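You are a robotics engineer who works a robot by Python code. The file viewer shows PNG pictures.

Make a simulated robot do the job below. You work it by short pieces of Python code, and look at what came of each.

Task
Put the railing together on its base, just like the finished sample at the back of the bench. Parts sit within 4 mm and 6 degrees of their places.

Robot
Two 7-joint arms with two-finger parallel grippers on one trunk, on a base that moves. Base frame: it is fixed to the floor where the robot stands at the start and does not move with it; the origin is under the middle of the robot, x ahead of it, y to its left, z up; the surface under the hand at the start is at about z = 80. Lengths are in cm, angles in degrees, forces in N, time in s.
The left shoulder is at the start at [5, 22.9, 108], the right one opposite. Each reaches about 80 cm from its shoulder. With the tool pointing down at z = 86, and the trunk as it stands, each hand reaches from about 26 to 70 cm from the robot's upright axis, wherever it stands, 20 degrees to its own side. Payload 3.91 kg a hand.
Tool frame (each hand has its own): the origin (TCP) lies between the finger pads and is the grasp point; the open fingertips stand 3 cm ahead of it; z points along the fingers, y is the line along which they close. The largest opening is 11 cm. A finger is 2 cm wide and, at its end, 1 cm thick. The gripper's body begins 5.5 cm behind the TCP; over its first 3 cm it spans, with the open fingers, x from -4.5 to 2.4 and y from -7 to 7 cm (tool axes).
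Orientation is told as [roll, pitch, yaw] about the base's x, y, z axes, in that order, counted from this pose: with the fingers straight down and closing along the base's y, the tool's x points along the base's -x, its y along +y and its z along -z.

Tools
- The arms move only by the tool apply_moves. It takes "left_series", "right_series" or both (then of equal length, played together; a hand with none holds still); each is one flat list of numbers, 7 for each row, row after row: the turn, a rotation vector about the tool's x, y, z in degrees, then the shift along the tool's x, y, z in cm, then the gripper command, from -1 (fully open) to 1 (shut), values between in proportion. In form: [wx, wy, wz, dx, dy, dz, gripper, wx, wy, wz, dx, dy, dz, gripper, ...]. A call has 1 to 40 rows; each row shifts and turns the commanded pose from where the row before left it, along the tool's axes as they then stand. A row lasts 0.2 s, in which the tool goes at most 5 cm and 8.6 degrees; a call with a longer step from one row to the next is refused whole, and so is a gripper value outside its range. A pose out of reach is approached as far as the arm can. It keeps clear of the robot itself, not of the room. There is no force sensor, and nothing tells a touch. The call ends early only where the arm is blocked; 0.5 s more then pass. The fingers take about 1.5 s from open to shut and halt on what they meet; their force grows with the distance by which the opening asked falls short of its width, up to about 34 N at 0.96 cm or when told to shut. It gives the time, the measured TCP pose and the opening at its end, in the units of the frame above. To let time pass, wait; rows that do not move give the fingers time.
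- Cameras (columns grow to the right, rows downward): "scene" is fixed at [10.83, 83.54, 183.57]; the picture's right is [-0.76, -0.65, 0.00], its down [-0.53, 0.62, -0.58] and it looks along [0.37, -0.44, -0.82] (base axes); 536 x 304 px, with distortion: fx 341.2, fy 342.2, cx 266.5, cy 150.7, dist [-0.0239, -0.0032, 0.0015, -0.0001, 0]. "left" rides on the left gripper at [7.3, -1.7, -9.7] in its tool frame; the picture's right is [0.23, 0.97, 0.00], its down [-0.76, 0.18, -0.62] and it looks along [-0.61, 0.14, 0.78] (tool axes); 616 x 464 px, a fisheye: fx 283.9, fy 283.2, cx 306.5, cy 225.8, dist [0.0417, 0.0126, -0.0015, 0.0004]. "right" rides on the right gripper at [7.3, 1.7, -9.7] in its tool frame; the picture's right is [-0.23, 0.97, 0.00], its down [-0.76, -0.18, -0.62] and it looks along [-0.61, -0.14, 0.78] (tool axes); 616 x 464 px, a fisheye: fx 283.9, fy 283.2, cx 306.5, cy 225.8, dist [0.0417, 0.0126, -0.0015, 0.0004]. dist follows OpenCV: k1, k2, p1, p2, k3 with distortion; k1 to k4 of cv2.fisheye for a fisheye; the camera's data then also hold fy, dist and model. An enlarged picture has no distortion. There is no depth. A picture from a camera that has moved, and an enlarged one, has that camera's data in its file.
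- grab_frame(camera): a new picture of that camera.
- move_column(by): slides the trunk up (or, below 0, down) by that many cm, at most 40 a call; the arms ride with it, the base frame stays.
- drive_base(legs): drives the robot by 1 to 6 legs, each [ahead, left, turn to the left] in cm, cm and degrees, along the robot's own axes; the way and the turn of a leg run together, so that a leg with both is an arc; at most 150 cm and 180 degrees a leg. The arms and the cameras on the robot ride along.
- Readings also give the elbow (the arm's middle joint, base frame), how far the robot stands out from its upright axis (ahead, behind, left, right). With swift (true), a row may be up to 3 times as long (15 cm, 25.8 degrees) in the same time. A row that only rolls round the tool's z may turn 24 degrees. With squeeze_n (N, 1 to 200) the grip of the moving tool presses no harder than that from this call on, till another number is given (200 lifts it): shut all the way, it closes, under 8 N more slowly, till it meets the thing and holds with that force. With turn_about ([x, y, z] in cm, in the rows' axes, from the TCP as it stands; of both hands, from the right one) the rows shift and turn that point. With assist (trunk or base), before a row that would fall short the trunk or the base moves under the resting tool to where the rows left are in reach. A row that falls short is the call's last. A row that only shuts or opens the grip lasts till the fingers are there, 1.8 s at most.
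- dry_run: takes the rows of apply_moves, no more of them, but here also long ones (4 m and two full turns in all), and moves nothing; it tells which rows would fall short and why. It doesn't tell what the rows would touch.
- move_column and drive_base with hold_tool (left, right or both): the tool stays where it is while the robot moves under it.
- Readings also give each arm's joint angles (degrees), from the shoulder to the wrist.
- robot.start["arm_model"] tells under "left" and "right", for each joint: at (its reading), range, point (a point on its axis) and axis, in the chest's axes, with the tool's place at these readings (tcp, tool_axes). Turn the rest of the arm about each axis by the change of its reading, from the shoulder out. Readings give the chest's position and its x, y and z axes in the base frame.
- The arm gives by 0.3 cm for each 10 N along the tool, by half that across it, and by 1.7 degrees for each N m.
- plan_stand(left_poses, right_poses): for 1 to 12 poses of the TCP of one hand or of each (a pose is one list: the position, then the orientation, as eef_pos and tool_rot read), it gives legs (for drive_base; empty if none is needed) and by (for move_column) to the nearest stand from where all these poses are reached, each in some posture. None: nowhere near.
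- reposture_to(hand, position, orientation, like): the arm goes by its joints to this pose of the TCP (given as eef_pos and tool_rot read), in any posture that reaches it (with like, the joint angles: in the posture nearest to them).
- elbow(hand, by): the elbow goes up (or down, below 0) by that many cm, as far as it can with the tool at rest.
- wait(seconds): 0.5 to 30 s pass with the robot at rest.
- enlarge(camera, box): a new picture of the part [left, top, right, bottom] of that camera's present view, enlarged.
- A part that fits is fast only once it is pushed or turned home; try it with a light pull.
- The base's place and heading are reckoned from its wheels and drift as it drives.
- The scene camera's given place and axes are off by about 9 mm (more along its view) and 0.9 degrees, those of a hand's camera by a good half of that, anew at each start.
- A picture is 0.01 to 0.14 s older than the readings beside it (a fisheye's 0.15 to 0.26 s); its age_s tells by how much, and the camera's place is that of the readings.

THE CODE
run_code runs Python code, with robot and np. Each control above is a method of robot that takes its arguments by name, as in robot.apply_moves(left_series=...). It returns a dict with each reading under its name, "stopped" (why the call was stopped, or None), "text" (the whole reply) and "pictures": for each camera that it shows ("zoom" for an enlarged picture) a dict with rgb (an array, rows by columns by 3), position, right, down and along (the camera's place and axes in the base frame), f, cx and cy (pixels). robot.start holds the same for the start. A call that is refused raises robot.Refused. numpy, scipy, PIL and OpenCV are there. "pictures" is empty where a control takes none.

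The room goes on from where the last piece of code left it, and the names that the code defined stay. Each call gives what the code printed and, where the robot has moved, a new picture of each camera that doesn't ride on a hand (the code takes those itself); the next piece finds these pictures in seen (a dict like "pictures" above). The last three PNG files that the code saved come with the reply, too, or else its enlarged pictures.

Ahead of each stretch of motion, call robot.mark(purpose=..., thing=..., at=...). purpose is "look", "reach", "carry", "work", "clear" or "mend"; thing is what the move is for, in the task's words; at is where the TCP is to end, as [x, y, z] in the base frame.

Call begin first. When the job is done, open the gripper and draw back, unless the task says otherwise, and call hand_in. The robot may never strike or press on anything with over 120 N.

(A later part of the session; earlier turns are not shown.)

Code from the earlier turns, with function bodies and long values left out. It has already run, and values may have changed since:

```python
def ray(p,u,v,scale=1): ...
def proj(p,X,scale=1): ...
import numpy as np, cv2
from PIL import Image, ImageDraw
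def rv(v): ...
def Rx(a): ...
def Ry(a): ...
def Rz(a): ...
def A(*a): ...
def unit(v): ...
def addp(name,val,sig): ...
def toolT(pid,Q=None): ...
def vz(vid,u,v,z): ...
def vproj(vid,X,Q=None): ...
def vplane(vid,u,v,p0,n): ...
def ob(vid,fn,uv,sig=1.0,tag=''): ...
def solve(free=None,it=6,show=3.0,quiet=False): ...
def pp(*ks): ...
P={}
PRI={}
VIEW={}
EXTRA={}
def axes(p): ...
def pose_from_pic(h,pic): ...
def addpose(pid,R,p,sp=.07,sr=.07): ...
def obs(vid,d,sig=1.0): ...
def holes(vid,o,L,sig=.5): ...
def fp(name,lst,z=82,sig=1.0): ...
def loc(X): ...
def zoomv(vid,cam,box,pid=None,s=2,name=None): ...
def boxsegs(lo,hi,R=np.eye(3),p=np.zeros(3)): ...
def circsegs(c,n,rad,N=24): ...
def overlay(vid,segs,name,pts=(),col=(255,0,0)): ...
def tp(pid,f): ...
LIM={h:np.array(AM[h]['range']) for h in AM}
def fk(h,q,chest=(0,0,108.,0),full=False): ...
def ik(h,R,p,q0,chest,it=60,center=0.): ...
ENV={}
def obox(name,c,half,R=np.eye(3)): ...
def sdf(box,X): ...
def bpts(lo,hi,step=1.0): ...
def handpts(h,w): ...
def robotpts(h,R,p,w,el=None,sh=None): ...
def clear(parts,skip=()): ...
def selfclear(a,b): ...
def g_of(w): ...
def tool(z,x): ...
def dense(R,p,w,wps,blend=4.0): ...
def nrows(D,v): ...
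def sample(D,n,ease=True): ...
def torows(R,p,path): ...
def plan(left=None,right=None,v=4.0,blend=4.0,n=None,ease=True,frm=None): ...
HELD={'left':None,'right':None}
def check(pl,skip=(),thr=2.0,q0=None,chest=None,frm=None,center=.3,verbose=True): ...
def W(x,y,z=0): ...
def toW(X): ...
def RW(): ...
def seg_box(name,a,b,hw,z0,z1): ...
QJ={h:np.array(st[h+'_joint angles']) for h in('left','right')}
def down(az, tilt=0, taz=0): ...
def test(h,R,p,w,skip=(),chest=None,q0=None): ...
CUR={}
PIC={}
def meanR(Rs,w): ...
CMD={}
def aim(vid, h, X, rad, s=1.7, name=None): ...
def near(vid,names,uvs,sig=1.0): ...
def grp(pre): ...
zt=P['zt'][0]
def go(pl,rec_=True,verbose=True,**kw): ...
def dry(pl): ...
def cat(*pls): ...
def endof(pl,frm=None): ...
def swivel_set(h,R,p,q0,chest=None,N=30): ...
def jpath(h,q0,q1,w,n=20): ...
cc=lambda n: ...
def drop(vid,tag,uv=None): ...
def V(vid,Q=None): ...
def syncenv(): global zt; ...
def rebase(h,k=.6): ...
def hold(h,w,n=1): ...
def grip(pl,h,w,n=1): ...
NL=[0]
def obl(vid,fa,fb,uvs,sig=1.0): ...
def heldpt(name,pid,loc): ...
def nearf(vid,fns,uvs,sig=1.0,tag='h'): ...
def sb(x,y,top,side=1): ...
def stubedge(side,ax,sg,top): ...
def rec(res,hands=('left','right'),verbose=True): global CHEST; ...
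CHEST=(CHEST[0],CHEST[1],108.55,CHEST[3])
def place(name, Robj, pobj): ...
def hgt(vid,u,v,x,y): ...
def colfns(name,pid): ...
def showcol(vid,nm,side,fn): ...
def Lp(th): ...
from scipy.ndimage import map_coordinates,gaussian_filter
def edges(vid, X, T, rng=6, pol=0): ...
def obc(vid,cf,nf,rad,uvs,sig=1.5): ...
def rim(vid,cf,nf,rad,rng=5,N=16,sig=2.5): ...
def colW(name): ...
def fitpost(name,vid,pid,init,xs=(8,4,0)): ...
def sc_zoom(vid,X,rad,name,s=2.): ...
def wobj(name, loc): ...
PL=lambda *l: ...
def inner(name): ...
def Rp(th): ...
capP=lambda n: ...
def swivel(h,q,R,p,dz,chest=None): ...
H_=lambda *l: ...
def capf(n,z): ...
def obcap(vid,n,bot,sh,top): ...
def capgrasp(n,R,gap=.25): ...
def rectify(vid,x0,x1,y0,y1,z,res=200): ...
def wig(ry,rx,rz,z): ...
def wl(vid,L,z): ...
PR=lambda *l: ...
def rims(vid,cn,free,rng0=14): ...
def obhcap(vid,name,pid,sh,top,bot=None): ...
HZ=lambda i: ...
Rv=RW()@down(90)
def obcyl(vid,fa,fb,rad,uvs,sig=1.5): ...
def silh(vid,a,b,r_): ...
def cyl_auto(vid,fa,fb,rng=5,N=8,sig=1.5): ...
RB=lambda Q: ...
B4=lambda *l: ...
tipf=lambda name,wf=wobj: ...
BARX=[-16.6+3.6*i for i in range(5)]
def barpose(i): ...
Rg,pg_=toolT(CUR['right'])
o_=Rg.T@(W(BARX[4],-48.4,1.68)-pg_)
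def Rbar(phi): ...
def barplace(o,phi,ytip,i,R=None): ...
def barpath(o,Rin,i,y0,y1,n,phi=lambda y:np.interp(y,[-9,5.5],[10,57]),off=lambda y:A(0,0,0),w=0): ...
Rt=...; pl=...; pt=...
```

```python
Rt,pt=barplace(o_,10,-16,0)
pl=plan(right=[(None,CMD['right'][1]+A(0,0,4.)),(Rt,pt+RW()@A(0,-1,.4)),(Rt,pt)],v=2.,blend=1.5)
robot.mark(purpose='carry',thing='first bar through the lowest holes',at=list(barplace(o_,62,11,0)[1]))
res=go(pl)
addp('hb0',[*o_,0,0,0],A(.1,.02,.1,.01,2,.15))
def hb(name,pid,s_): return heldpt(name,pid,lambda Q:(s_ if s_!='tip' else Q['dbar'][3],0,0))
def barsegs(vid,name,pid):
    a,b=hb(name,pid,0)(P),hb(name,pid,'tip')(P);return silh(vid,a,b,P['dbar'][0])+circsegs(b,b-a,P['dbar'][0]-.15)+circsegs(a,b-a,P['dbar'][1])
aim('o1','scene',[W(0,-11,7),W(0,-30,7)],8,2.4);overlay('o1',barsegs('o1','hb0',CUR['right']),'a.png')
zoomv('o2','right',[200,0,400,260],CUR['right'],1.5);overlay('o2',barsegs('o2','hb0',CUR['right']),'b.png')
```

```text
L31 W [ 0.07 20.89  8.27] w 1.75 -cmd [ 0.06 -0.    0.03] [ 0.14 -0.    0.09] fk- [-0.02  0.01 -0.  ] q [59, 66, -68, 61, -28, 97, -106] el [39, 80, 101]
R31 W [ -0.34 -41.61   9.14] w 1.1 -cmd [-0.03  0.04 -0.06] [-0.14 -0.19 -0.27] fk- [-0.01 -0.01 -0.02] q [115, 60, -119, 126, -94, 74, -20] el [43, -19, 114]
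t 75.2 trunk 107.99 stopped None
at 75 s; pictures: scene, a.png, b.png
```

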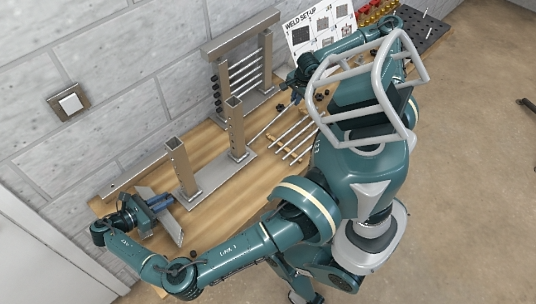

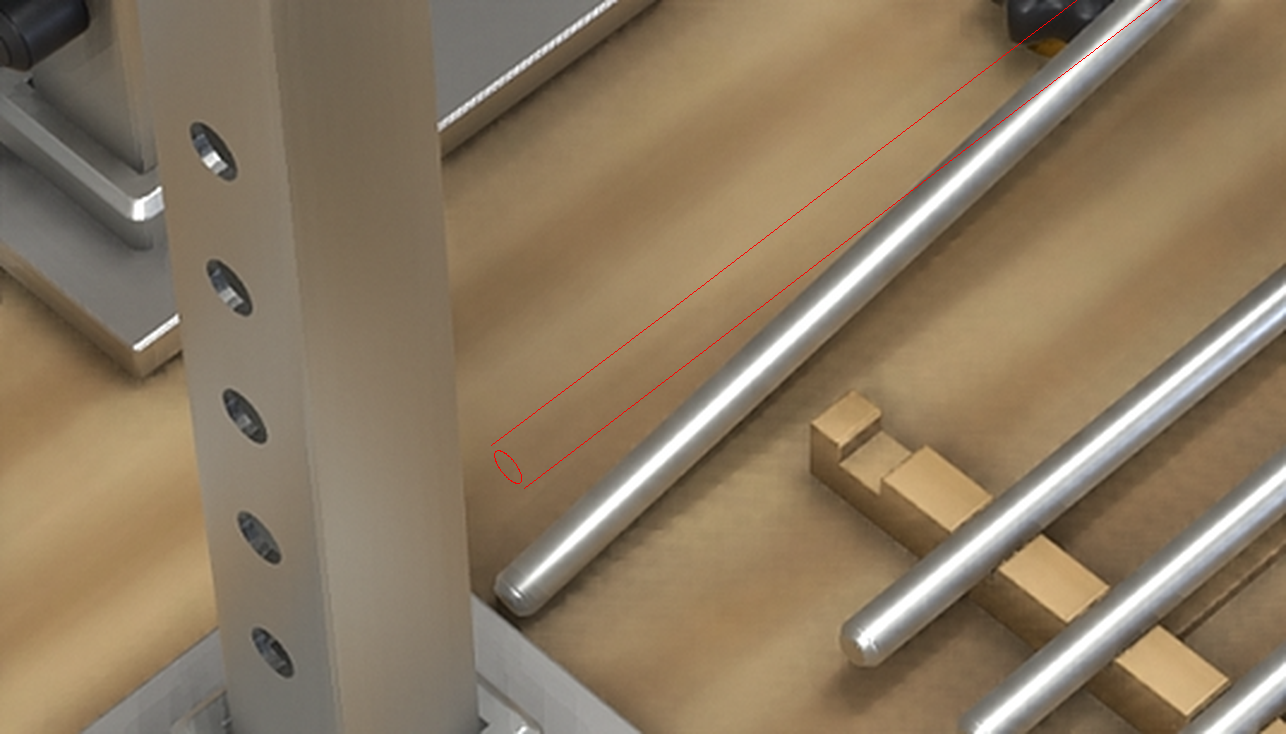

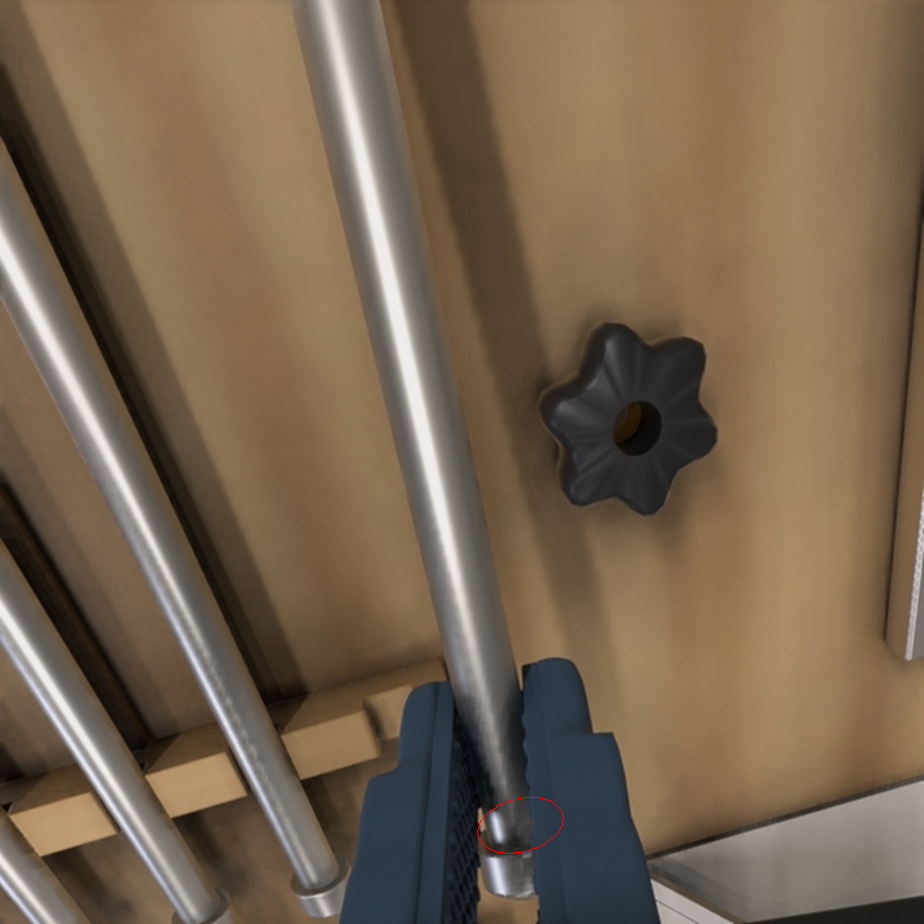

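```python
print('tip',toW(vz('o1',514,597,zt+.57)),'knob',toW(vz('o2',637,428,zt+2.2)),toW(P['pt_knob1']),wl('o2',[(540,410),(570,495),(615,325)],2))
PRI['hb0'][1][4]=30;P['hb0'][4]=-15
ob('o1',hb('hb0','R31','tip'),(512,599),2,'tip');obcyl('o1',hb('hb0','R31',0),hb('hb0','R31',10),RB,[(520,573),(1110,5),(545,603),(1180,8)],1.5)
obcyl('o2',hb('hb0','R31',0),hb('hb0','R31',10),RB,[(294,5),(445,660),(381,5),(515,650)],2)
solve(free=['hb0']);pp('hb0');print(toW(hb('hb0','R31','tip')(P)),toW(hb('hb0','R31',0)(P)))
def Rtilt(t): return RW()@Rx(t)@down(90)
def barpick(i,t=48,y=-35.5,x=None,zb=1.68,gap=.3):
    R=Rtilt(t);tz=gap+.95*np.sin(np.radians(t));c=W(BARX[i] if x is None else x,y,zb)
    return R,c+R[:,2]*((zb-tz)/np.cos(np.radians(t))-3)
held_save=HELD['right'];HELD['right']=None
for dz in(0,8,12):
  ch=(CHEST[0],CHEST[1],108+dz,CHEST[3]);q0=dict(QJ);q0['right']=ik('right',*CMD['right'][:2],QJ['right'],ch)[0];q0['left']=ik('left',*CMD['left'][:2],QJ['left'],ch)[0];frm=dict(CMD)
  print('--- trunk',dz)
  for lev,i in enumerate((4,3,2,1,0)):
    R,p=barpick(i);off=p-W(BARX[i],-35.5,1.68);R2=Rtilt(78)
    wp=[(R,p+A(0,0,5),2.8),(R,p,2.8),(R,p+A(0,0,4)),(R,W(0,-29,HZ(lev))+off),(R,W(0,-15.2,HZ(lev))+off),(R2,W(0,-29,HZ(lev))-R2[:,2]*3),(R2,W(0,-13.4,HZ(lev))-R2[:,2]*3),(R2,W(0,-20,HZ(lev))-R2[:,2]*3)]
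    pl=plan(right=wp,frm=frm,blend=.5,v=3);q=q0['right'];els=[];mg=[];er=0
    for R_,p_,w_ in pl['right']:
        q,e=ik('right',R_,p_,q,ch,it=3,center=.3);q,e=ik('right',R_,p_,q,ch);er=max(er,e);els.append(fk('right',q,ch,True)[2][3][2]);mg.append(np.minimum(q-LIM['right'][:,0],LIM['right'][:,1]-q))
    q0['right']=q;frm['right']=pl['right'][-1];print(lev,'err %.2f'%er,'elbow min %.0f'%min(els),np.round(np.min(mg,0)).tolist(),np.round(q).tolist())
HELD['right']=held_save
```

```text
tip [  1.267 -16.93    0.57 ] knob [  4.801 -38.197   2.2  ] [  4.76  -38.671   2.495] [[2.85, -37.36], [3.19, -39.21], [4.64, -36.25]]
rms 0.63 n 1114 []
hb0 [ -1.893   0.      1.682   0.    -15.154  -0.046] +- [0.076 0.017 0.091 0.01  0.506 0.111]
[  1.325 -16.939   0.332] [ -0.056 -43.511   7.485]
--- trunk 0
0 err 0.00 elbow min 95 [58.0, 63.0, 31.0, 18.0, 71.0, 41.0, 81.0] [48.0, 53.0, -69.0, 110.0, -42.0, 33.0, -79.0]
1 err 0.00 elbow min 95 [95.0, 63.0, 68.0, 18.0, 78.0, 60.0, 93.0] [47.0, 53.0, -61.0, 114.0, -50.0, 35.0, -67.0]
2 err 0.00 elbow min 95 [96.0, 62.0, 77.0, 10.0, 79.0, 52.0, 103.0] [48.0, 53.0, -55.0, 116.0, -55.0, 38.0, -57.0]
3 err 0.00 elbow min 96 [95.0, 56.0, 82.0, 3.0, 81.0, 45.0, 113.0] [50.0, 52.0, -49.0, 118.0, -59.0, 42.0, -47.0]
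4 err 1.97 elbow min 96 [92.0, 50.0, 86.0, 0.0, 83.0, 38.0, 112.0] [53.0, 50.0, -45.0, 118.0, -62.0, 45.0, -39.0]
--- trunk 8
0 err 0.01 elbow min 98 [68.0, 61.0, 26.0, 20.0, 58.0, 50.0, 71.0] [37.0, 48.0, -65.0, 100.0, -42.0, 37.0, -91.0]
1 err 0.00 elbow min 98 [96.0, 62.0, 69.0, 24.0, 71.0, 66.0, 82.0] [36.0, 49.0, -59.0, 105.0, -50.0, 38.0, -80.0]
2 err 0.00 elbow min 99 [96.0, 61.0, 77.0, 17.0, 71.0, 59.0, 91.0] [37.0, 50.0, -54.0, 110.0, -55.0, 39.0, -70.0]
3 err 0.00 elbow min 100 [91.0, 60.0, 81.0, 11.0, 72.0, 52.0, 100.0] [39.0, 50.0, -50.0, 114.0, -59.0, 41.0, -61.0]
4 err 0.00 elbow min 100 [82.0, 58.0, 84.0, 5.0, 74.0, 46.0, 107.0] [42.0, 50.0, -46.0, 116.0, -62.0, 43.0, -52.0]
--- trunk 12
0 err 0.01 elbow min 99 [73.0, 59.0, 24.0, 23.0, 53.0, 55.0, 67.0] [32.0, 44.0, -62.0, 94.0, -43.0, 40.0, -97.0]
1 err 0.00 elbow min 100 [92.0, 61.0, 69.0, 29.0, 68.0, 67.0, 77.0] [31.0, 45.0, -57.0, 100.0, -50.0, 40.0, -86.0]
2 err 0.00 elbow min 101 [92.0, 61.0, 77.0, 22.0, 68.0, 62.0, 85.0] [32.0, 47.0, -53.0, 105.0, -55.0, 40.0, -77.0]
3 err 0.00 elbow min 102 [86.0, 60.0, 81.0, 16.0, 69.0, 56.0, 94.0] [34.0, 48.0, -50.0, 110.0, -59.0, 41.0, -68.0]
4 err 0.00 elbow min 103 [78.0, 59.0, 83.0, 11.0, 70.0, 50.0, 102.0] [37.0, 48.0, -47.0, 114.0, -62.0, 43.0, -59.0]
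at 75 s; pictures: none, as the robot has not moved
```

```python
obox('knob0',W(4.8,-38.3,1.3),(1.95,1.95,1.3))
HELD['right']=None
pdn=W(1.45,-42.35,3.15)
pl=plan(right=[(Rv,W(.8,-42.1,6)),(Rv,pdn)],v=1.2,blend=1)
HELD['right']=dict(w=1.8,pts=np.zeros((1,3)));check(pl,thr=1.5);HELD['right']=None
robot.mark(purpose='mend',thing='first bar slipped in the fingers: lay it down to grip its middle',at=list(pdn))
go(pl,rec_=False)
res=go({'right':[(Rv,pdn,1.7)]})
R30,p30=barpick(0,30,-32.6,1.4,.74,.12)
pl=plan(right=[(Rv,pdn+A(0,0,4),1.9),(R30,p30+A(0,0,4),2.6)],v=3,blend=1.5)
check(pl,thr=1.5)
aim('p1','scene',[W(1,-15,1),W(1,-40,1)],8,2.,'a.png')
```

```text
rows 10 ikerr {'right': 0.0} self 33.8 ('upper', 'upper', 0)
  near: ['r table-finger 0.2@9', 'r strip1-finger 0.2@8', 'r knob0-finger 0.8@8']
  right q end [94.0, 58.0, -106.0, 114.0, -93.0, 78.0, -29.0] margin [58.0, 81.0, 31.0, 18.0, 70.0, 36.0, 143.0] elbow [45.0, -19.0, 109.0]
L32 W [ 0.07 20.86  8.28] w 1.75 -cmd [ 0.06 -0.03  0.04] [ 0.11 -0.02  0.03] fk- [ 0.   -0.02 -0.01] q [59, 66, -68, 60, -28, 97, -106] el [39, 80, 101]
R32 W [  1.24 -42.36   2.99] w 1.75 -cmd [-0.21  0.01 -0.16] [ 0.08 -0.15  0.1 ] fk- [ 0.02  0.05 -0.  ] q [106, 55, -122, 114, -89, 69, -29] el [46, -18, 113]
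t 78.1 trunk 108.18 stopped None
rows 9 ikerr {'right': 0.0} self 33.8 ('upper', 'upper', 0)
  near: ['r strip1-finger 0.2@0', 'r knob0-finger 1.0@0', 'r table-finger 1.2@0']
  right q end [89.0, 61.0, -97.0, 114.0, -76.0, 58.0, -38.0] margin [64.0, 78.0, 29.0, 29.0, 76.0, 39.0, 134.0] elbow [44.0, -19.0, 108.0]
at 78 s; pictures: scene, a.png
```

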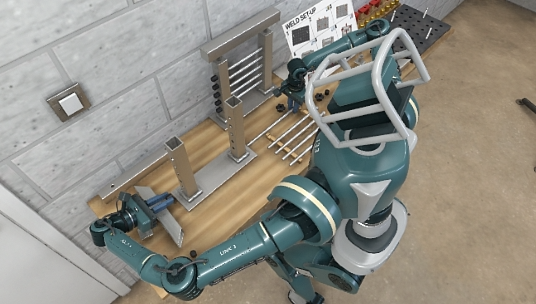

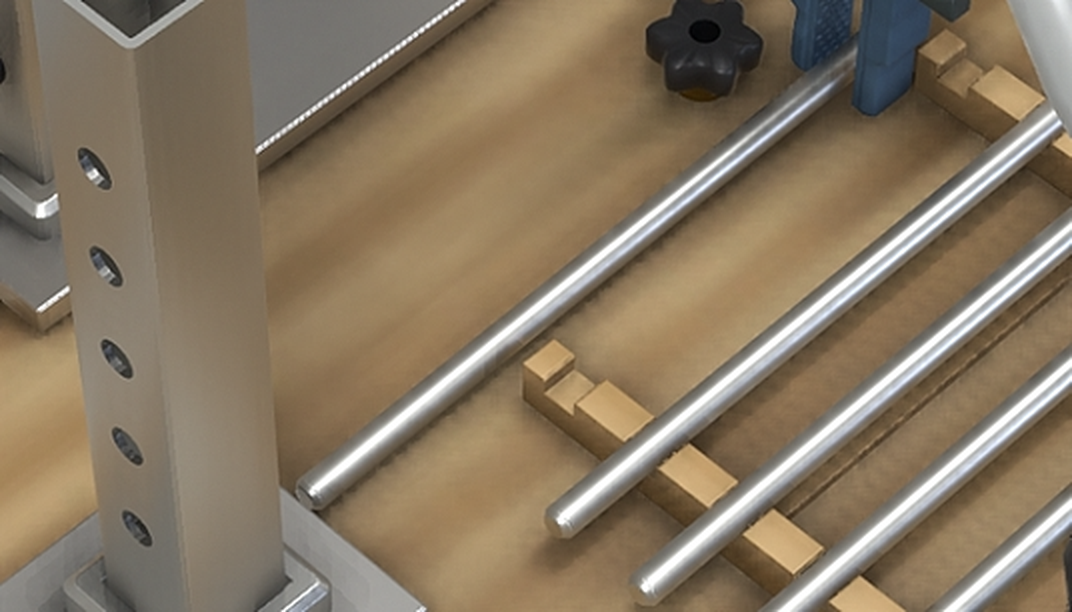

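```python
R30,p30=barpick(0,30,-32.2,1.3,.74,.12)
pl=plan(right=[(Rv,pdn+A(0,0,3.6),1.9),(R30,p30+A(0,0,3.2),2.8)],v=3,blend=1.5)
robot.mark(purpose='reach',thing='first bar at its middle',at=list(p30))
res=go(pl)
addp('tb',[1.3,-44.4,.88,-.63,0,0],A(.5,.5,.03,.05,.01,2));TB=lambda *l:wobj('tb',l)
aim('p2','scene',[W(1,-15,1),W(1,-40,1)],8,2.);aim('p3','right',[W(1.3,-24,1),W(1.3,-36,1)],50,1.4)
for rng in(14,4):
    keys=set(EXTRA);print(cyl_auto('p2',TB(0,15,0),TB(0,26,0),min(rng,6)),cyl_auto('p3',TB(0,14,0),TB(0,21,0),rng));solve(free=['tb'],quiet=True)
    if rng>5:
        for k in set(EXTRA)-keys: del EXTRA[k]
pp('tb')
for vid,nm in(('p2','a.png'),('p3','b.png')):
    a,b=TB(0,0,0)(P),TB(0,27.55,0)(P);overlay(vid,silh(vid,a,b,.578)+circsegs(b,b-a,.43),nm)
```

```text
L33 W [ 0.09 20.87  8.3 ] w 1.75 -cmd [ 0.08 -0.02  0.06] [ 0.11 -0.07  0.05] fk- [-0.03  0.02 -0.04] q [59, 66, -68, 61, -28, 97, -105] el [39, 80, 101]
R33 W [  1.36 -33.61   6.25] w 2.83 -cmd [ 0.06 -0.   -0.14] [-0.01 -0.14  0.08] fk- [-0.01 -0.02  0.01] q [101, 58, -113, 114, -71, 50, -39] el [45, -19, 110]
t 80.3 trunk 107.7 stopped None
8 16
12 10
tb [  0.938 -44.435   0.865  -0.643   0.     -1.706] +- [0.108 0.498 0.027 0.048 0.01  0.331]
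at 80 s; pictures: scene, a.png, b.png
```

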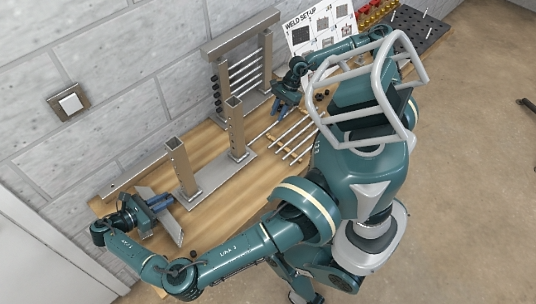

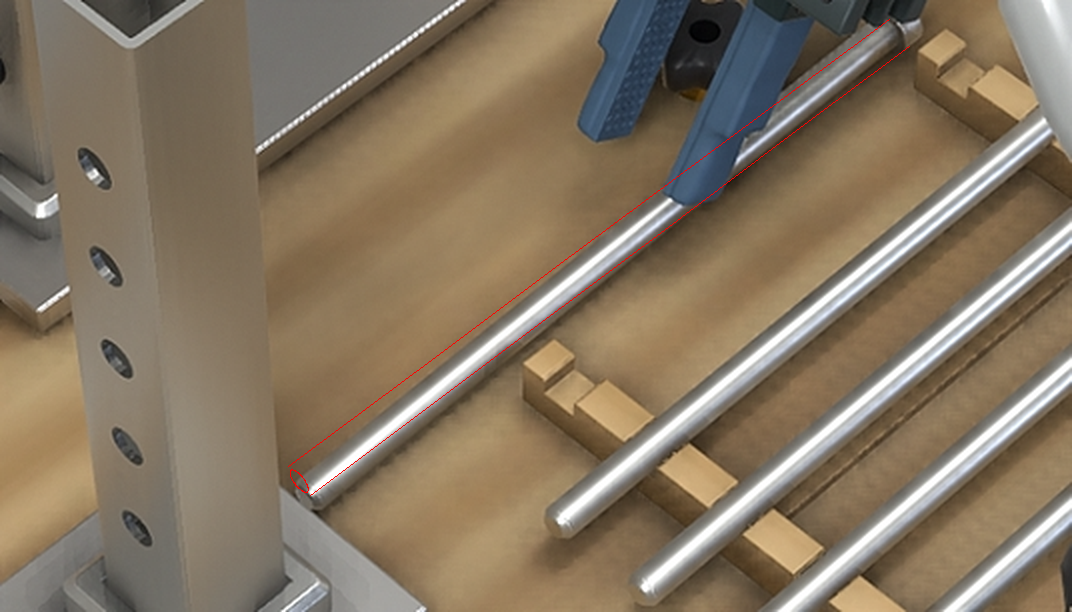

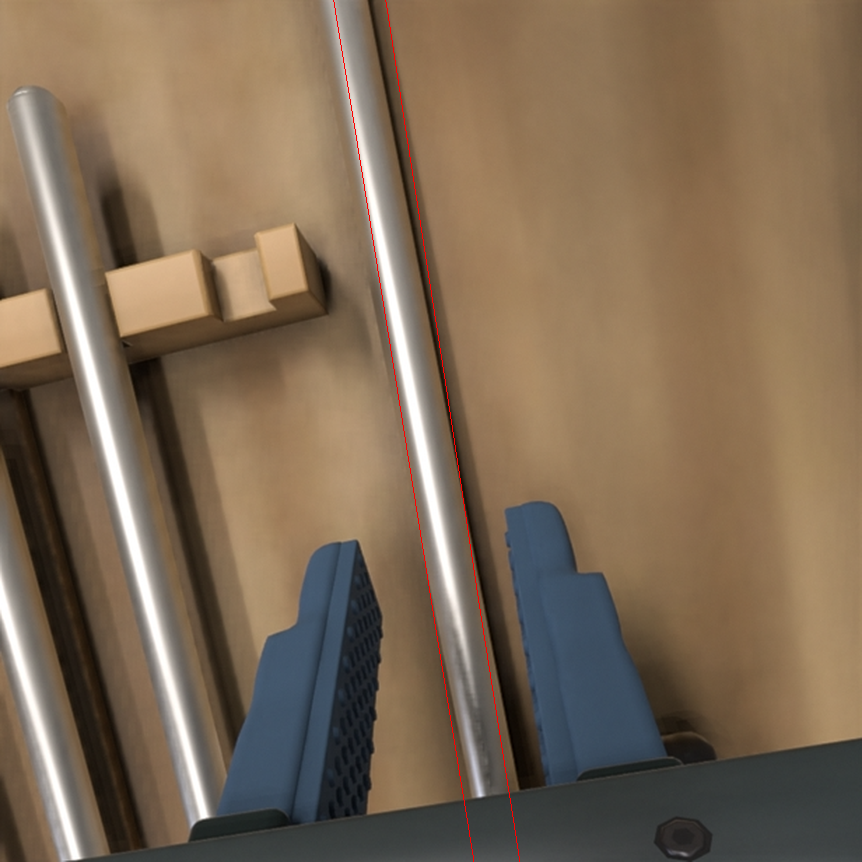

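```python
for k in [k for k in EXTRA if k.endswith('_p2') or k.endswith('_p3')]: del EXTRA[k]
obcyl('p3',TB(0,0,0),TB(0,10,0),RB,[(370,3),(519,785),(322,3),(470,790)],2);ob('p2',tipf('tb'),(308,494),1,'tip')
solve(free=['tb'],it=10);pp('tb')
cgrip=toW(TB(0,12.2,0)(P));print(cgrip)
R30,p30=barpick(0,30,cgrip[1],cgrip[0],cgrip[2],.1)
rebase('right',.4)
res=go(grip(plan(right=[(R30,p30,2.8)],v=1.5),'right',0))
Rg,pg_=toolT(CUR['right']);o_=Rg.T@(TB(0,0,0)(P)-pg_);o_[1]=0;d_=Rg.T@(TB(0,1,0)(P)-TB(0,0,0)(P));ang=-np.degrees(np.arctan2(d_[2],d_[0]));print(o_,ang)
addp('hb1',[*o_,0,ang,0],A(.1,.03,.1,.01,1.5,.2))
BARPTS=np.vstack([bpts((0,-.55,-.55),(27.5,.55,.55),1.5),bpts((-.9,-.85,-.85),(0,.85,.85))])
def setheld(h,name,pts,w): HELD[h]=dict(w=w,pts=pts@rv(P[name][3:]).T+P[name][:3])
setheld('right','hb1',BARPTS,1.2)
def barto(name,ytip,i,dx=0,dz=0): return place(name,Rv,W(dx,ytip-27.55,HZ(i)+dz))
Rt,pt=barto('hb1',-15.6,0)
pl=plan(right=[(None,CMD['right'][1]+A(0,0,3.5)),(Rt,pt+RW()@A(0,-.8,0)),(Rt,pt)],v=2.,blend=1.5)
check(pl,thr=1.5)
robot.mark(purpose='carry',thing='first bar into the lowest hole',at=list(barto('hb1',-1.5,0)[1]))
res=go(pl)
aim('q1','scene',[W(0,-11,7),W(0,-26,7)],8,2.4);overlay('q1',barsegs('q1','hb1',CUR['right']),'a.png')
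zoomv('q2','right',[200,0,400,260],CUR['right'],1.5);overlay('q2',barsegs('q2','hb1',CUR['right']),'b.png')
```

```text
rms 0.63 n 1120 []
tb [  1.407 -44.316   0.87   -0.644  -0.      0.253] +- [0.069 0.07  0.029 0.049 0.01  0.2  ]
[  1.353 -32.117   0.733]
L34 W [ 0.09 20.83  8.31] w 1.75 -cmd [ 0.07 -0.06  0.07] [ 0.09 -0.07  0.02] fk- [-0.   -0.02 -0.02] q [59, 66, -68, 61, -28, 97, -105] el [39, 80, 101]
R34 W [  1.24 -33.38   3.14] w 1.11 -cmd [-0.1   0.15 -0.03] [ 0.1  -0.   -0.06] fk- [-0.   -0.03 -0.02] q [97, 57, -114, 113, -74, 47, -40] el [45, -18, 109]
t 82.0 trunk 107.74 stopped None
[-10.601   0.     -3.518] -30.743117520546946
rows 6 ikerr {'right': 0.0} self 33.2 ('held', 'held', 5)
  near: ['r table-held 0.7@0', 'r table-finger 0.8@0', 'r knob0-held 0.9@0', 'r base-held 1.0@0', 'r strip1-held 1.1@0', 'r strip2-held 1.4@0']
  right q end [96.0, 60.0, -100.0, 118.0, -74.0, 57.0, -33.0] margin [73.0, 81.0, 36.0, 26.0, 90.0, 58.0, 133.0] elbow [44.0, -19.0, 109.0]
L35 W [ 0.09 20.84  8.28] w 1.75 -cmd [ 0.08 -0.05  0.04] [ 0.12 -0.02 -0.02] fk- [-0.05  0.01 -0.03] q [59, 66, -68, 61, -28, 97, -106] el [39, 80, 101]
R35 W [ -0.09 -32.13   9.68] w 1.1 -cmd [-0.09  0.12 -0.14] [-0.23 -0.07 -0.15] fk- [ 0.02 -0.05  0.01] q [104, 58, -110, 118, -71, 53, -34] el [45, -19, 112]
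t 83.6 trunk 107.96 stopped None
at 84 s; pictures: scene, a.png, b.png
```

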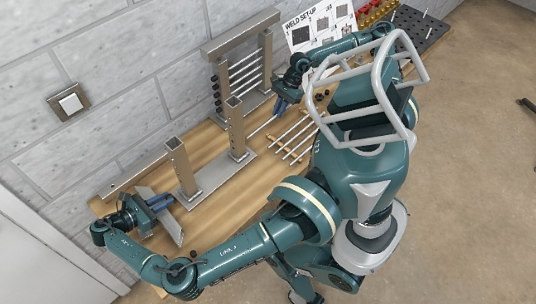

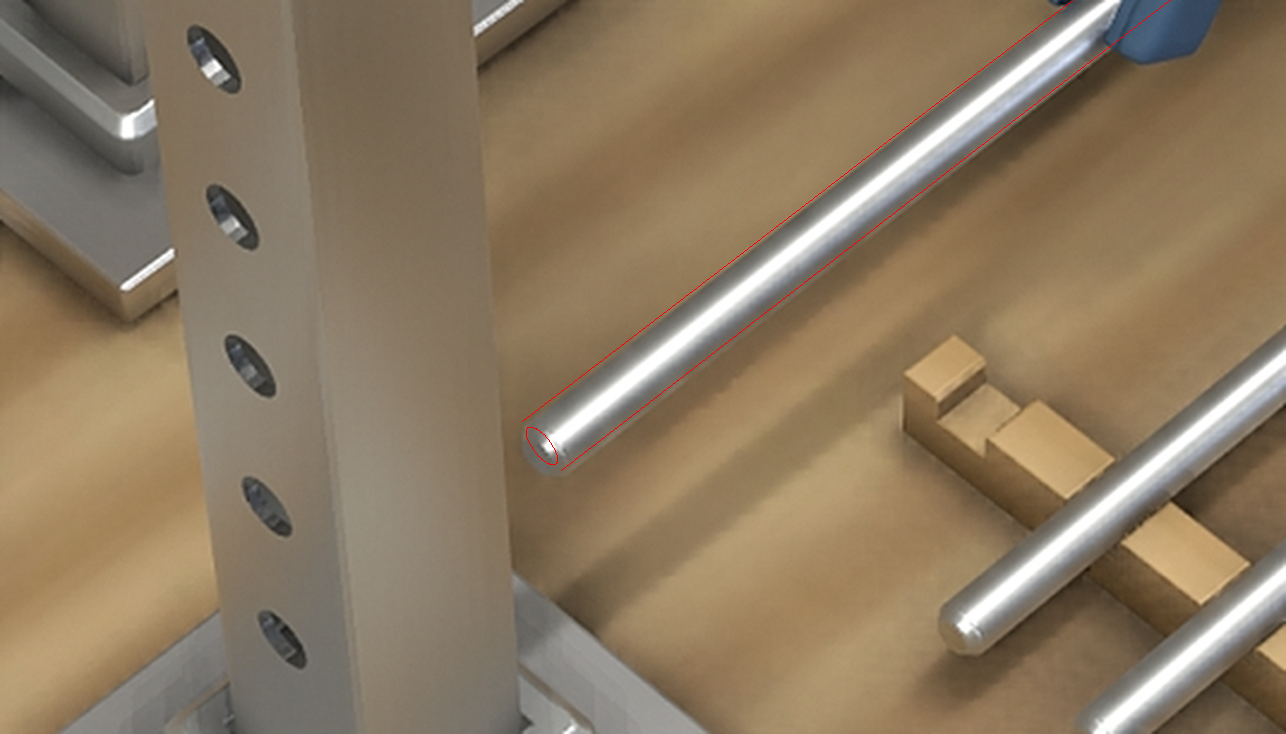

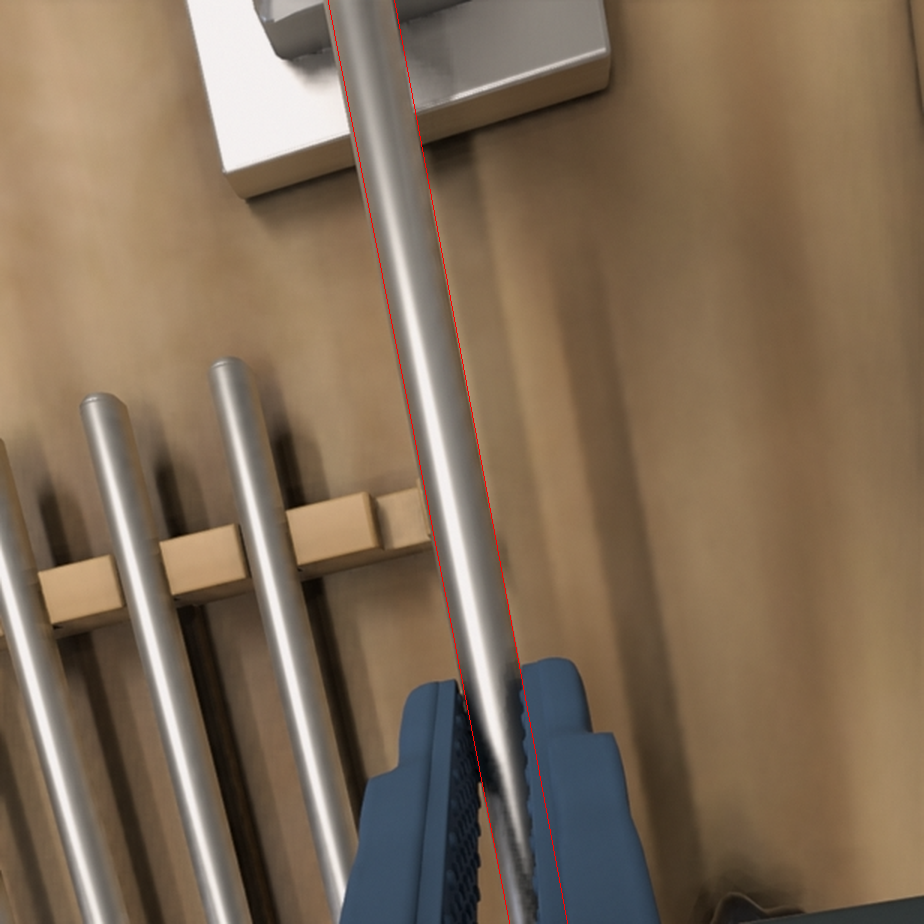

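```python
def cedges(vid,X,T,Cn,rng):
    # outermost clear edge on the way from outside to the bar's axis
    v=VIEW[vid];q=V(vid);rgb=gaussian_filter(v['pic']['rgb'].astype(float),(.8,.8,0));g=(rgb[...,0]-rgb[...,2])/(rgb[...,0]+rgb[...,2]+10)
    a=proj(q,X);t=proj(q,X+.01*T)-a;t/=np.linalg.norm(t,axis=1)[:,None];n=np.c_[-t[:,1],t[:,0]];n*=np.sign(((a-proj(q,Cn))*n).sum(1))[:,None]
    s_=np.arange(-rng,rng+.01,.2);out=[]
    for p0,n0,t0 in zip(a,n,t):
        if not(rng+5<p0[0]<g.shape[1]-rng-5 and rng+5<p0[1]<g.shape[0]-rng-5): continue
        pts=p0+s_[:,None,None]*n0+np.arange(-5,6)[None,:,None]*t0
        pr=map_coordinates(g,[pts[...,1],pts[...,0]],order=1).mean(1);m=np.gradient(pr,.2);i=m.argmax()
        if m[i]>.008 and 0<i<len(s_)-1: out.append((p0+s_[i]*n0+.5)*v['s']-.5)
    return out
def cyl_c(vid,fa,fb,rng=4,N=8,sig=1.5):
    uv=[];a0,b0=fa(P),fb(P)
    for a,b in silh(vid,a0,b0,P['dbar'][0]): uv+=cedges(vid,np.linspace(a,b,N),np.tile(unit(b-a),(N,1)),np.linspace(a0,b0,N),rng)
    obcyl(vid,fa,fb,RB,uv,sig);return uv
def dots(vid,uvs,name,crop=None):
    v=VIEW[vid];im=Image.fromarray(v['pic']['rgb']);im=im.resize((int(im.width*v['s']),int(im.height*v['s'])),Image.LANCZOS);d=ImageDraw.Draw(im)
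    for u,w in uvs: d.ellipse([u-1.2,w-1.2,u+1.2,w+1.2],fill=(255,0,0))
    (im.crop(crop) if crop else im).save(name)
pid=CUR['right']
u1=cyl_c('q1',hb('hb1',pid,15),hb('hb1',pid,26.5));u2=cyl_c('q2',hb('hb1',pid,14),hb('hb1',pid,20),6)
dots('q1',u1,'a.png',(480,0,1150,520));dots('q2',u2,'b.png',(250,0,600,720))
print(rims('q1',[(PR(0,2,z),PR(0,3,z)) for z in(22,18,14,10,6)],['pR'],4.9))
solve(free=['hb1','pR','pose_'+pid]);pp('hb1','pR','pose_'+pid)
print('tip',toW(hb('hb1',pid,'tip')(P)),'head',toW(hb('hb1',pid,0)(P)),'hole',toW(PR(0,-2,6)(P)),vproj('q1',hb('hb1',pid,'tip')(P)))
```

```text
[15, 15, 16, 16, 16]
rms 0.63 n 1306 [('C129_q1', np.int64(3), -3.3), ('C134_q1', np.int64(3), -3.2)]
hb1 [-10.6    -0.021  -3.52    0.    -30.965  -0.139] +- [0.097 0.026 0.092 0.01  0.302 0.094]
pR [ -0.024 -11.004   1.447   0.003   0.036   0.419] +- [0.022 0.013 0.01  0.043 0.068 0.236]
pose_R35 [ 0.021 -0.002  0.013  0.002 -0.001 -0.004] +- [0.042 0.045 0.044 0.05  0.05  0.05 ]
tip [ -0.101 -15.496   7.134] head [ -0.121 -43.049   7.346] hole [ -0.006 -13.004   7.447] [[544.401 450.844]]
at 84 s; pictures: a.png, b.png
```

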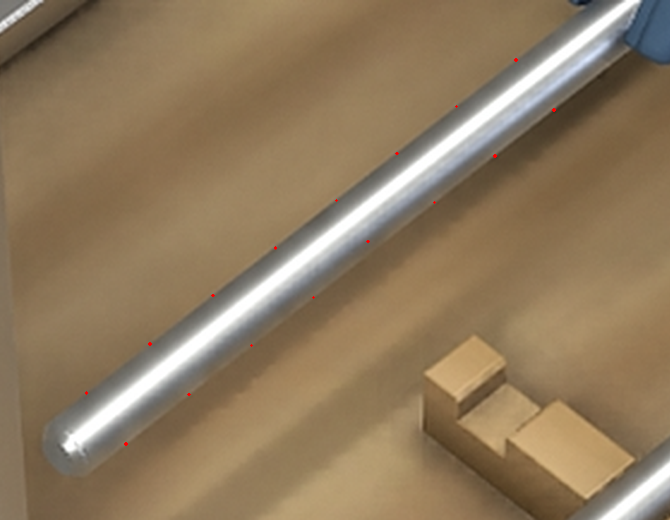

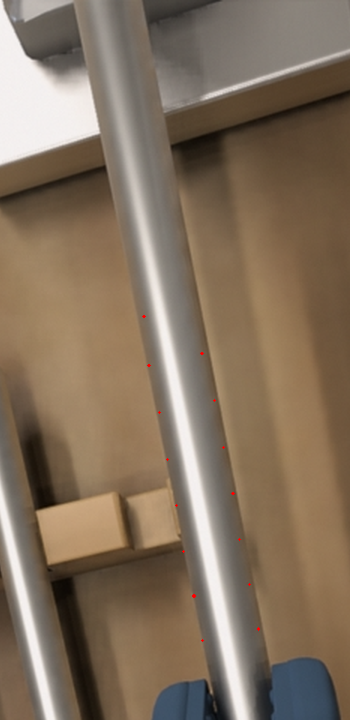

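```python
for k in [k for k in EXTRA if k.endswith('_q2')]: del EXTRA[k]
obcyl('q2',hb('hb1',pid,0),hb('hb1',pid,10),RB,[(326,2),(351,135),(430,535),(458,675),(399,2),(418,115),(473,420),(521,665)],3)
solve(free=['hb1','pose_'+pid],quiet=True);pp('hb1')
print('tip',toW(hb('hb1',pid,'tip')(P)),'head',toW(hb('hb1',pid,0)(P)))
def HZ(i): return 7.44+4*i
def barstate(name):
    pid=CUR['right'];print('tip',toW(hb(name,pid,'tip')(P)),'head',toW(hb(name,pid,0)(P)))
rebase('right',.9)
pl=plan(right=[barto('hb1',-14,0),barto('hb1',-12.3,0)],v=.8,blend=.3)
robot.mark(purpose='work',thing='first bar through the right post',at=list(barto('hb1',-1.5,0)[1]))
res=go(pl);barstate('hb1')
aim('q3','scene',[W(0,-11,7),W(0,-26,7)],8,1.6);overlay('q3',barsegs('q3','hb1',CUR['right'])+[s_ for z in(6,10,14,18,22) for s_ in circsegs(PR(0,2,z)(P),RW()[:,1],.64)],'a.png')
```

```text
hb1 [-10.595  -0.004  -3.528   0.    -31.032  -0.053] +- [0.097 0.027 0.093 0.01  0.322 0.108]
tip [ -0.071 -15.496   7.096] head [ -0.127 -43.048   7.342]
L36 W [ 0.07 20.8   8.31] w 1.75 -cmd [ 0.06 -0.1   0.07] [ 0.2  -0.02  0.02] fk- [-0.01  0.1  -0.04] q [59, 66, -68, 61, -28, 97, -106] el [39, 80, 101]
R36 W [  0.04 -29.8    9.97] w 1.1 -cmd [-0.05 -0.85  0.09] [-0.48  0.2   0.  ] fk- [-0.    0.03 -0.01] q [104, 54, -109, 118, -72, 52, -30] el [46, -18, 112]
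t 85.3 trunk 107.99 stopped None
tip [  0.02  -13.168   7.382] head [  0.011 -40.72    7.621]
at 85 s; pictures: scene, a.png
```

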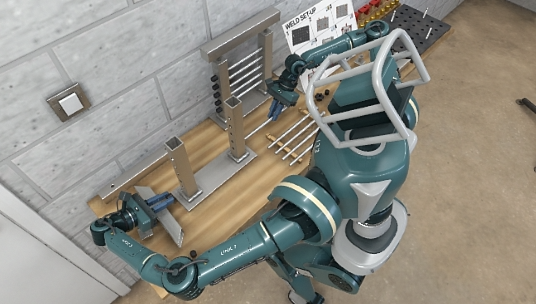

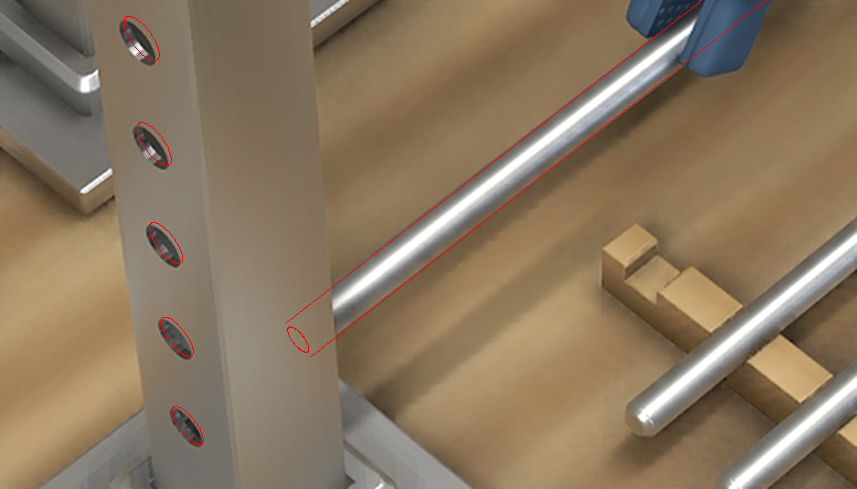

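```python
pid=CUR['right']
aim('r1','scene',[W(0,-11,7),W(0,-11,16),W(0,-22,7)],6,2.4,'a.png')
zoomv('r2','right',[195,0,325,110],pid,1.6,'b.png')
Image.fromarray(PIC['right']['rgb']).save('c.png')
```

```text
at 85 s; pictures: a.png, b.png, c.png
```

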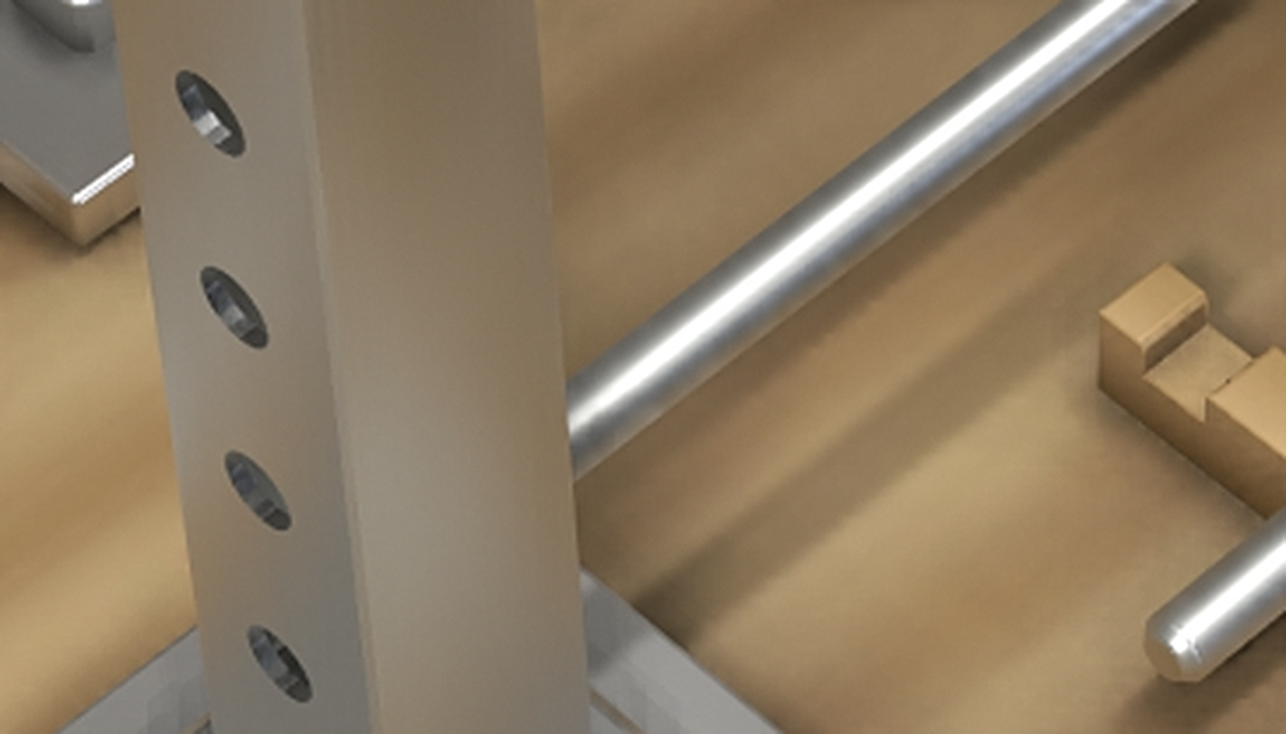

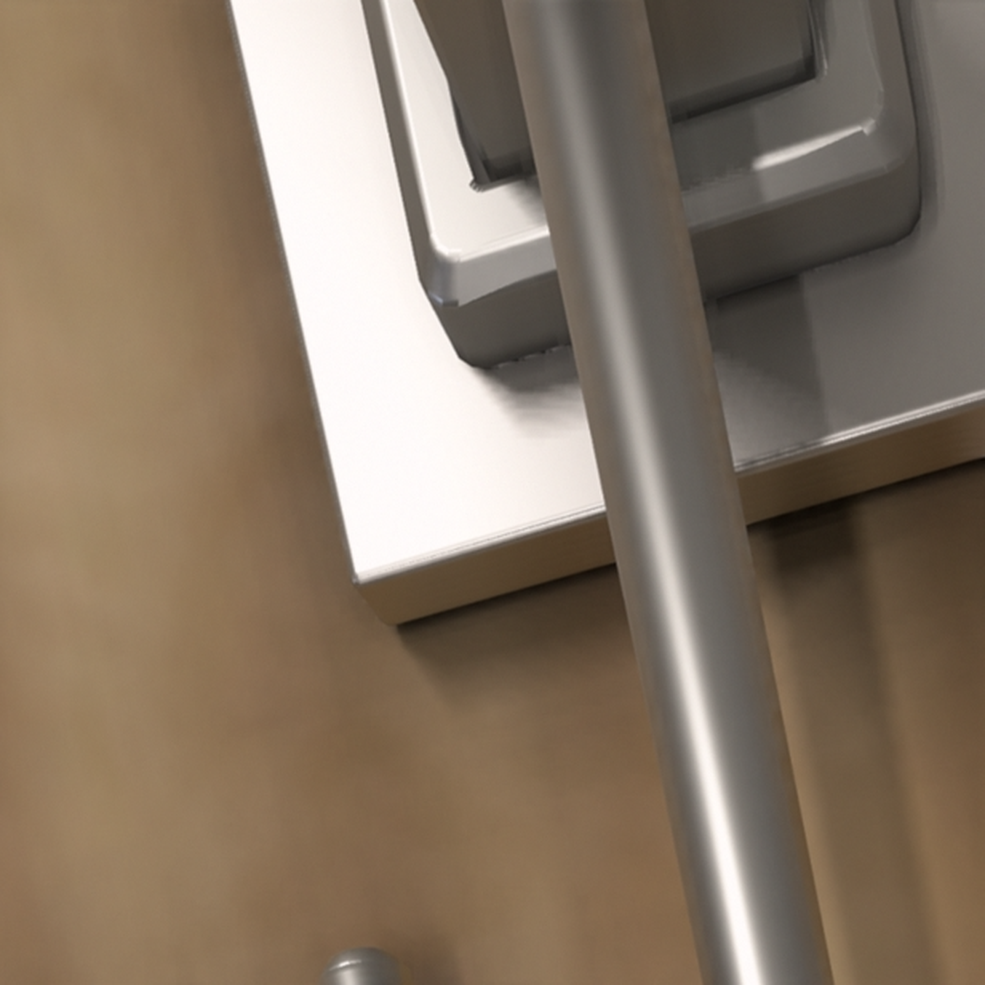

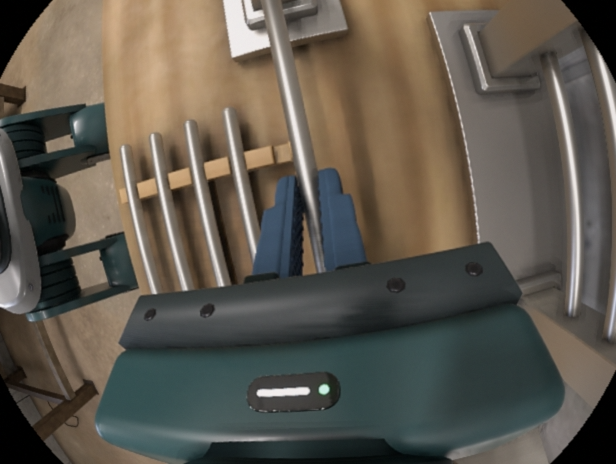

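```python
addp('hb1b',P['hb1'].copy(),A(.15,.04,.15,.01,1.5,.3));addp('pRt',P['pR'].copy(),A(.08,.1,.04,1,.3,.5));PRt=lambda *l:wobj('pRt',l)
obcyl('r2',hb('hb1b',pid,0),hb('hb1b',pid,10),RB,[(503,2),(548,225),(606,510),(699,980),(645,2),(686,215),(737,475),(831,975)],3)
nearf('r2',colW('colR'),[(473,187),(820,77)],3);print(obl('r2','base_frT','base_flT',[(230,2),(353,570)],3),obl('r2','base_frT','base_brT',[(370,579),(980,396)],3))
u1=cyl_c('r1',hb('hb1b',pid,15),hb('hb1b',pid,25.5),5);print(rims('r1',[(PRt(0,2,z),PRt(0,3,z)) for z in(18,14,10,6)],['pRt'],7))
solve(free=['hb1b','pRt','pose_'+pid,'colR'],quiet=True);pp('hb1b','pRt','pose_'+pid,'colR')
print('tip',toW(hb('hb1b',pid,'tip')(P)),'head',toW(hb('hb1b',pid,0)(P)),'hole',toW(PRt(0,-2,6)(P)))
overlay('r1',barsegs('r1','hb1b',pid)+[s_ for z in(6,10,14,18) for s_ in circsegs(PRt(0,2,z)(P),RW()[:,1],.64)]+circsegs(PRt(0,-2,6)(P),RW()[:,1],.64),'a.png')
```

```text
r2 2:14 3:13
[0. 0.] [-4. -8.]
[15, 16, 16, 16]
hb1b [-10.617  -0.014  -3.49    0.    -30.336  -0.131] +- [0.142 0.035 0.126 0.01  0.327 0.105]
pRt [ -0.035 -10.955   1.443  -0.276   0.061   0.621] +- [0.042 0.023 0.038 0.079 0.162 0.419]
pose_R36 [-0.033 -0.048 -0.045 -0.02   0.004  0.003] +- [0.03  0.033 0.038 0.048 0.05  0.048]
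colR [ -0.083 -11.004   0.085] +- [0.025 0.025 0.354]
tip [ -0.055 -13.218   7.622] head [ -0.028 -40.772   7.537] hole [ -0.007 -12.926   7.453]
at 85 s; pictures: a.png
```

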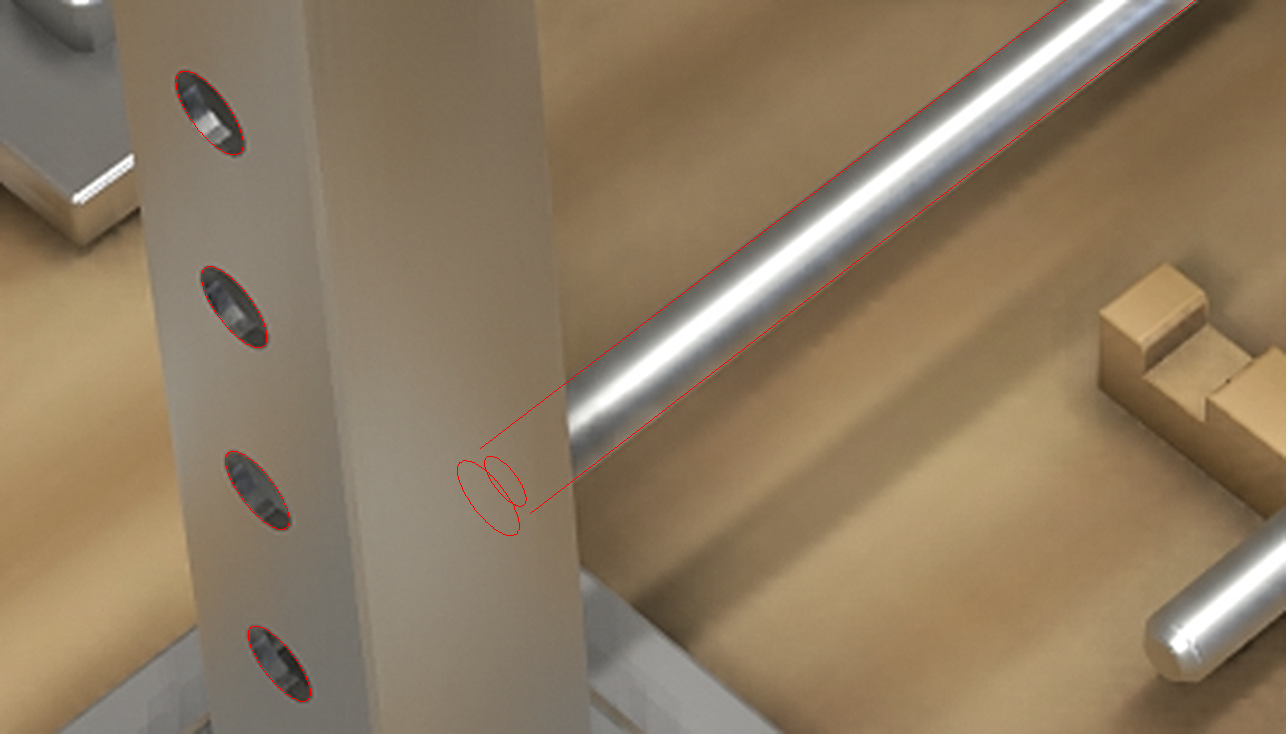

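```python
for k in [k for k in EXTRA if k.endswith('_r1') or k.endswith('_r2')]: del EXTRA[k]
drop('r2','h');BL=27.8
def barto(name,ytip,i,dx=0,dz=0,ax=0,az=0):
    # tip at (dx,ytip,HZ+dz); ax, az: extra lean of the bar (cm at the tip, about the grip)
    R=RW()@Rx(np.degrees(az/15))@Rz(-np.degrees(ax/15))@down(90)
    return place(name,R,W(dx+ax,ytip,HZ(i)+dz+az)-R[:,0]*BL)
def feed(name,i,y0,y1,n,rad=.18,dx=0,dz=0,turns=1.,ph=-90):
    out=[]
    for t in np.linspace(0,1,n+1)[1:]:
        a=np.radians(ph+360*turns*t);r_=rad*min(1,4*t,4*(1-t))
        out.append((*barto(name,y0+(y1-y0)*t,i,dx,dz,r_*np.cos(a),r_*np.sin(a)),0))
    return out
def barstate(name):
    pid=CUR['right'];print('tip',toW(hb(name,pid,BL)(P)),'head',toW(hb(name,pid,0)(P)))
P['hb1b'][:]=(P['hb1b']*.7+P['hb1']*.3)
robot.mark(purpose='mend',thing='first bar missed the hole by a hair',at=list(barto('hb1b',-12.3,0)[1]))
path=[(*barto('hb1b',-13.15,0),0)]*2+feed('hb1b',0,-12.95,-12.45,8,ph=-180)
res=go({'right':path});barstate('hb1b')
```

```text
L37 W [ 0.04 20.82  8.33] w 1.75 -cmd [ 0.02 -0.06  0.09] [ 0.16 -0.08  0.07] fk- [0.02 0.06 0.01] q [59, 66, -68, 61, -28, 97, -105] el [39, 80, 101]
R37 W [  0.08 -29.87  10.02] w 1.1 -cmd [ 0.   -0.54  0.21] [-0.17  0.25  0.19] fk- [-0.01  0.07 -0.04] q [105, 54, -111, 117, -70, 52, -30] el [46, -17, 112]
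t 87.7 trunk 107.78 stopped None
tip [ -0.022 -12.995   7.59 ] head [  0.07  -40.795   7.683]
at 88 s; pictures: scene
```

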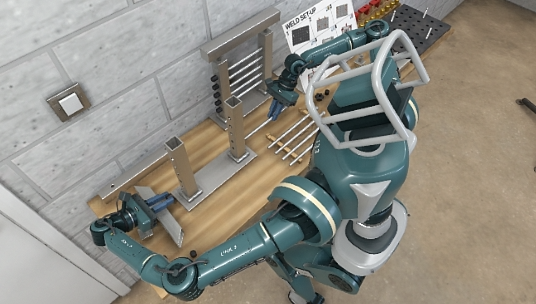

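```python
pid=CUR['right']
aim('s1','right',[W(BARX[3],-21,1.7),W(BARX[2],-21,1.7)],22,1.3,'a.png')
aim('s2','scene',[W(0,-28,8),W(0,-42,8),W(0,-32,16)],8,2,'b.png')
overlay('s2',barsegs('s2','hb1b',pid)+[s_ for lo,hi in[((-1,.55,-3),(1,1.55,3)),((-1,-1.55,-3),(1,-.55,3))] for s_ in boxsegs(lo,hi,*toolT(pid))],'b.png')
print(toW(vplane('q1',523,440,W(0,0,7.1),A(0,0,1))))
im=Image.fromarray(VIEW['q1']['pic']['rgb']).crop((195,160,265,215)).resize((840,660),Image.BICUBIC);d=ImageDraw.Draw(im)
for L_,r_ in((27.55,.38),(27.35,.58)):
    a,b=hb('hb1','R35',0)(P),hb('hb1','R35',L_)(P)
    for x,y in circsegs(b,b-a,r_):
        uv=(proj(V('q1'),np.array([x,y]))+.5-A(195,160))*12-.5;d.line([tuple(u) for u in uv],fill=(255,0,0))
im.save('c.png')
```

```text
[  0.385 -15.407   7.1  ]
at 88 s; pictures: a.png, b.png, c.png
```

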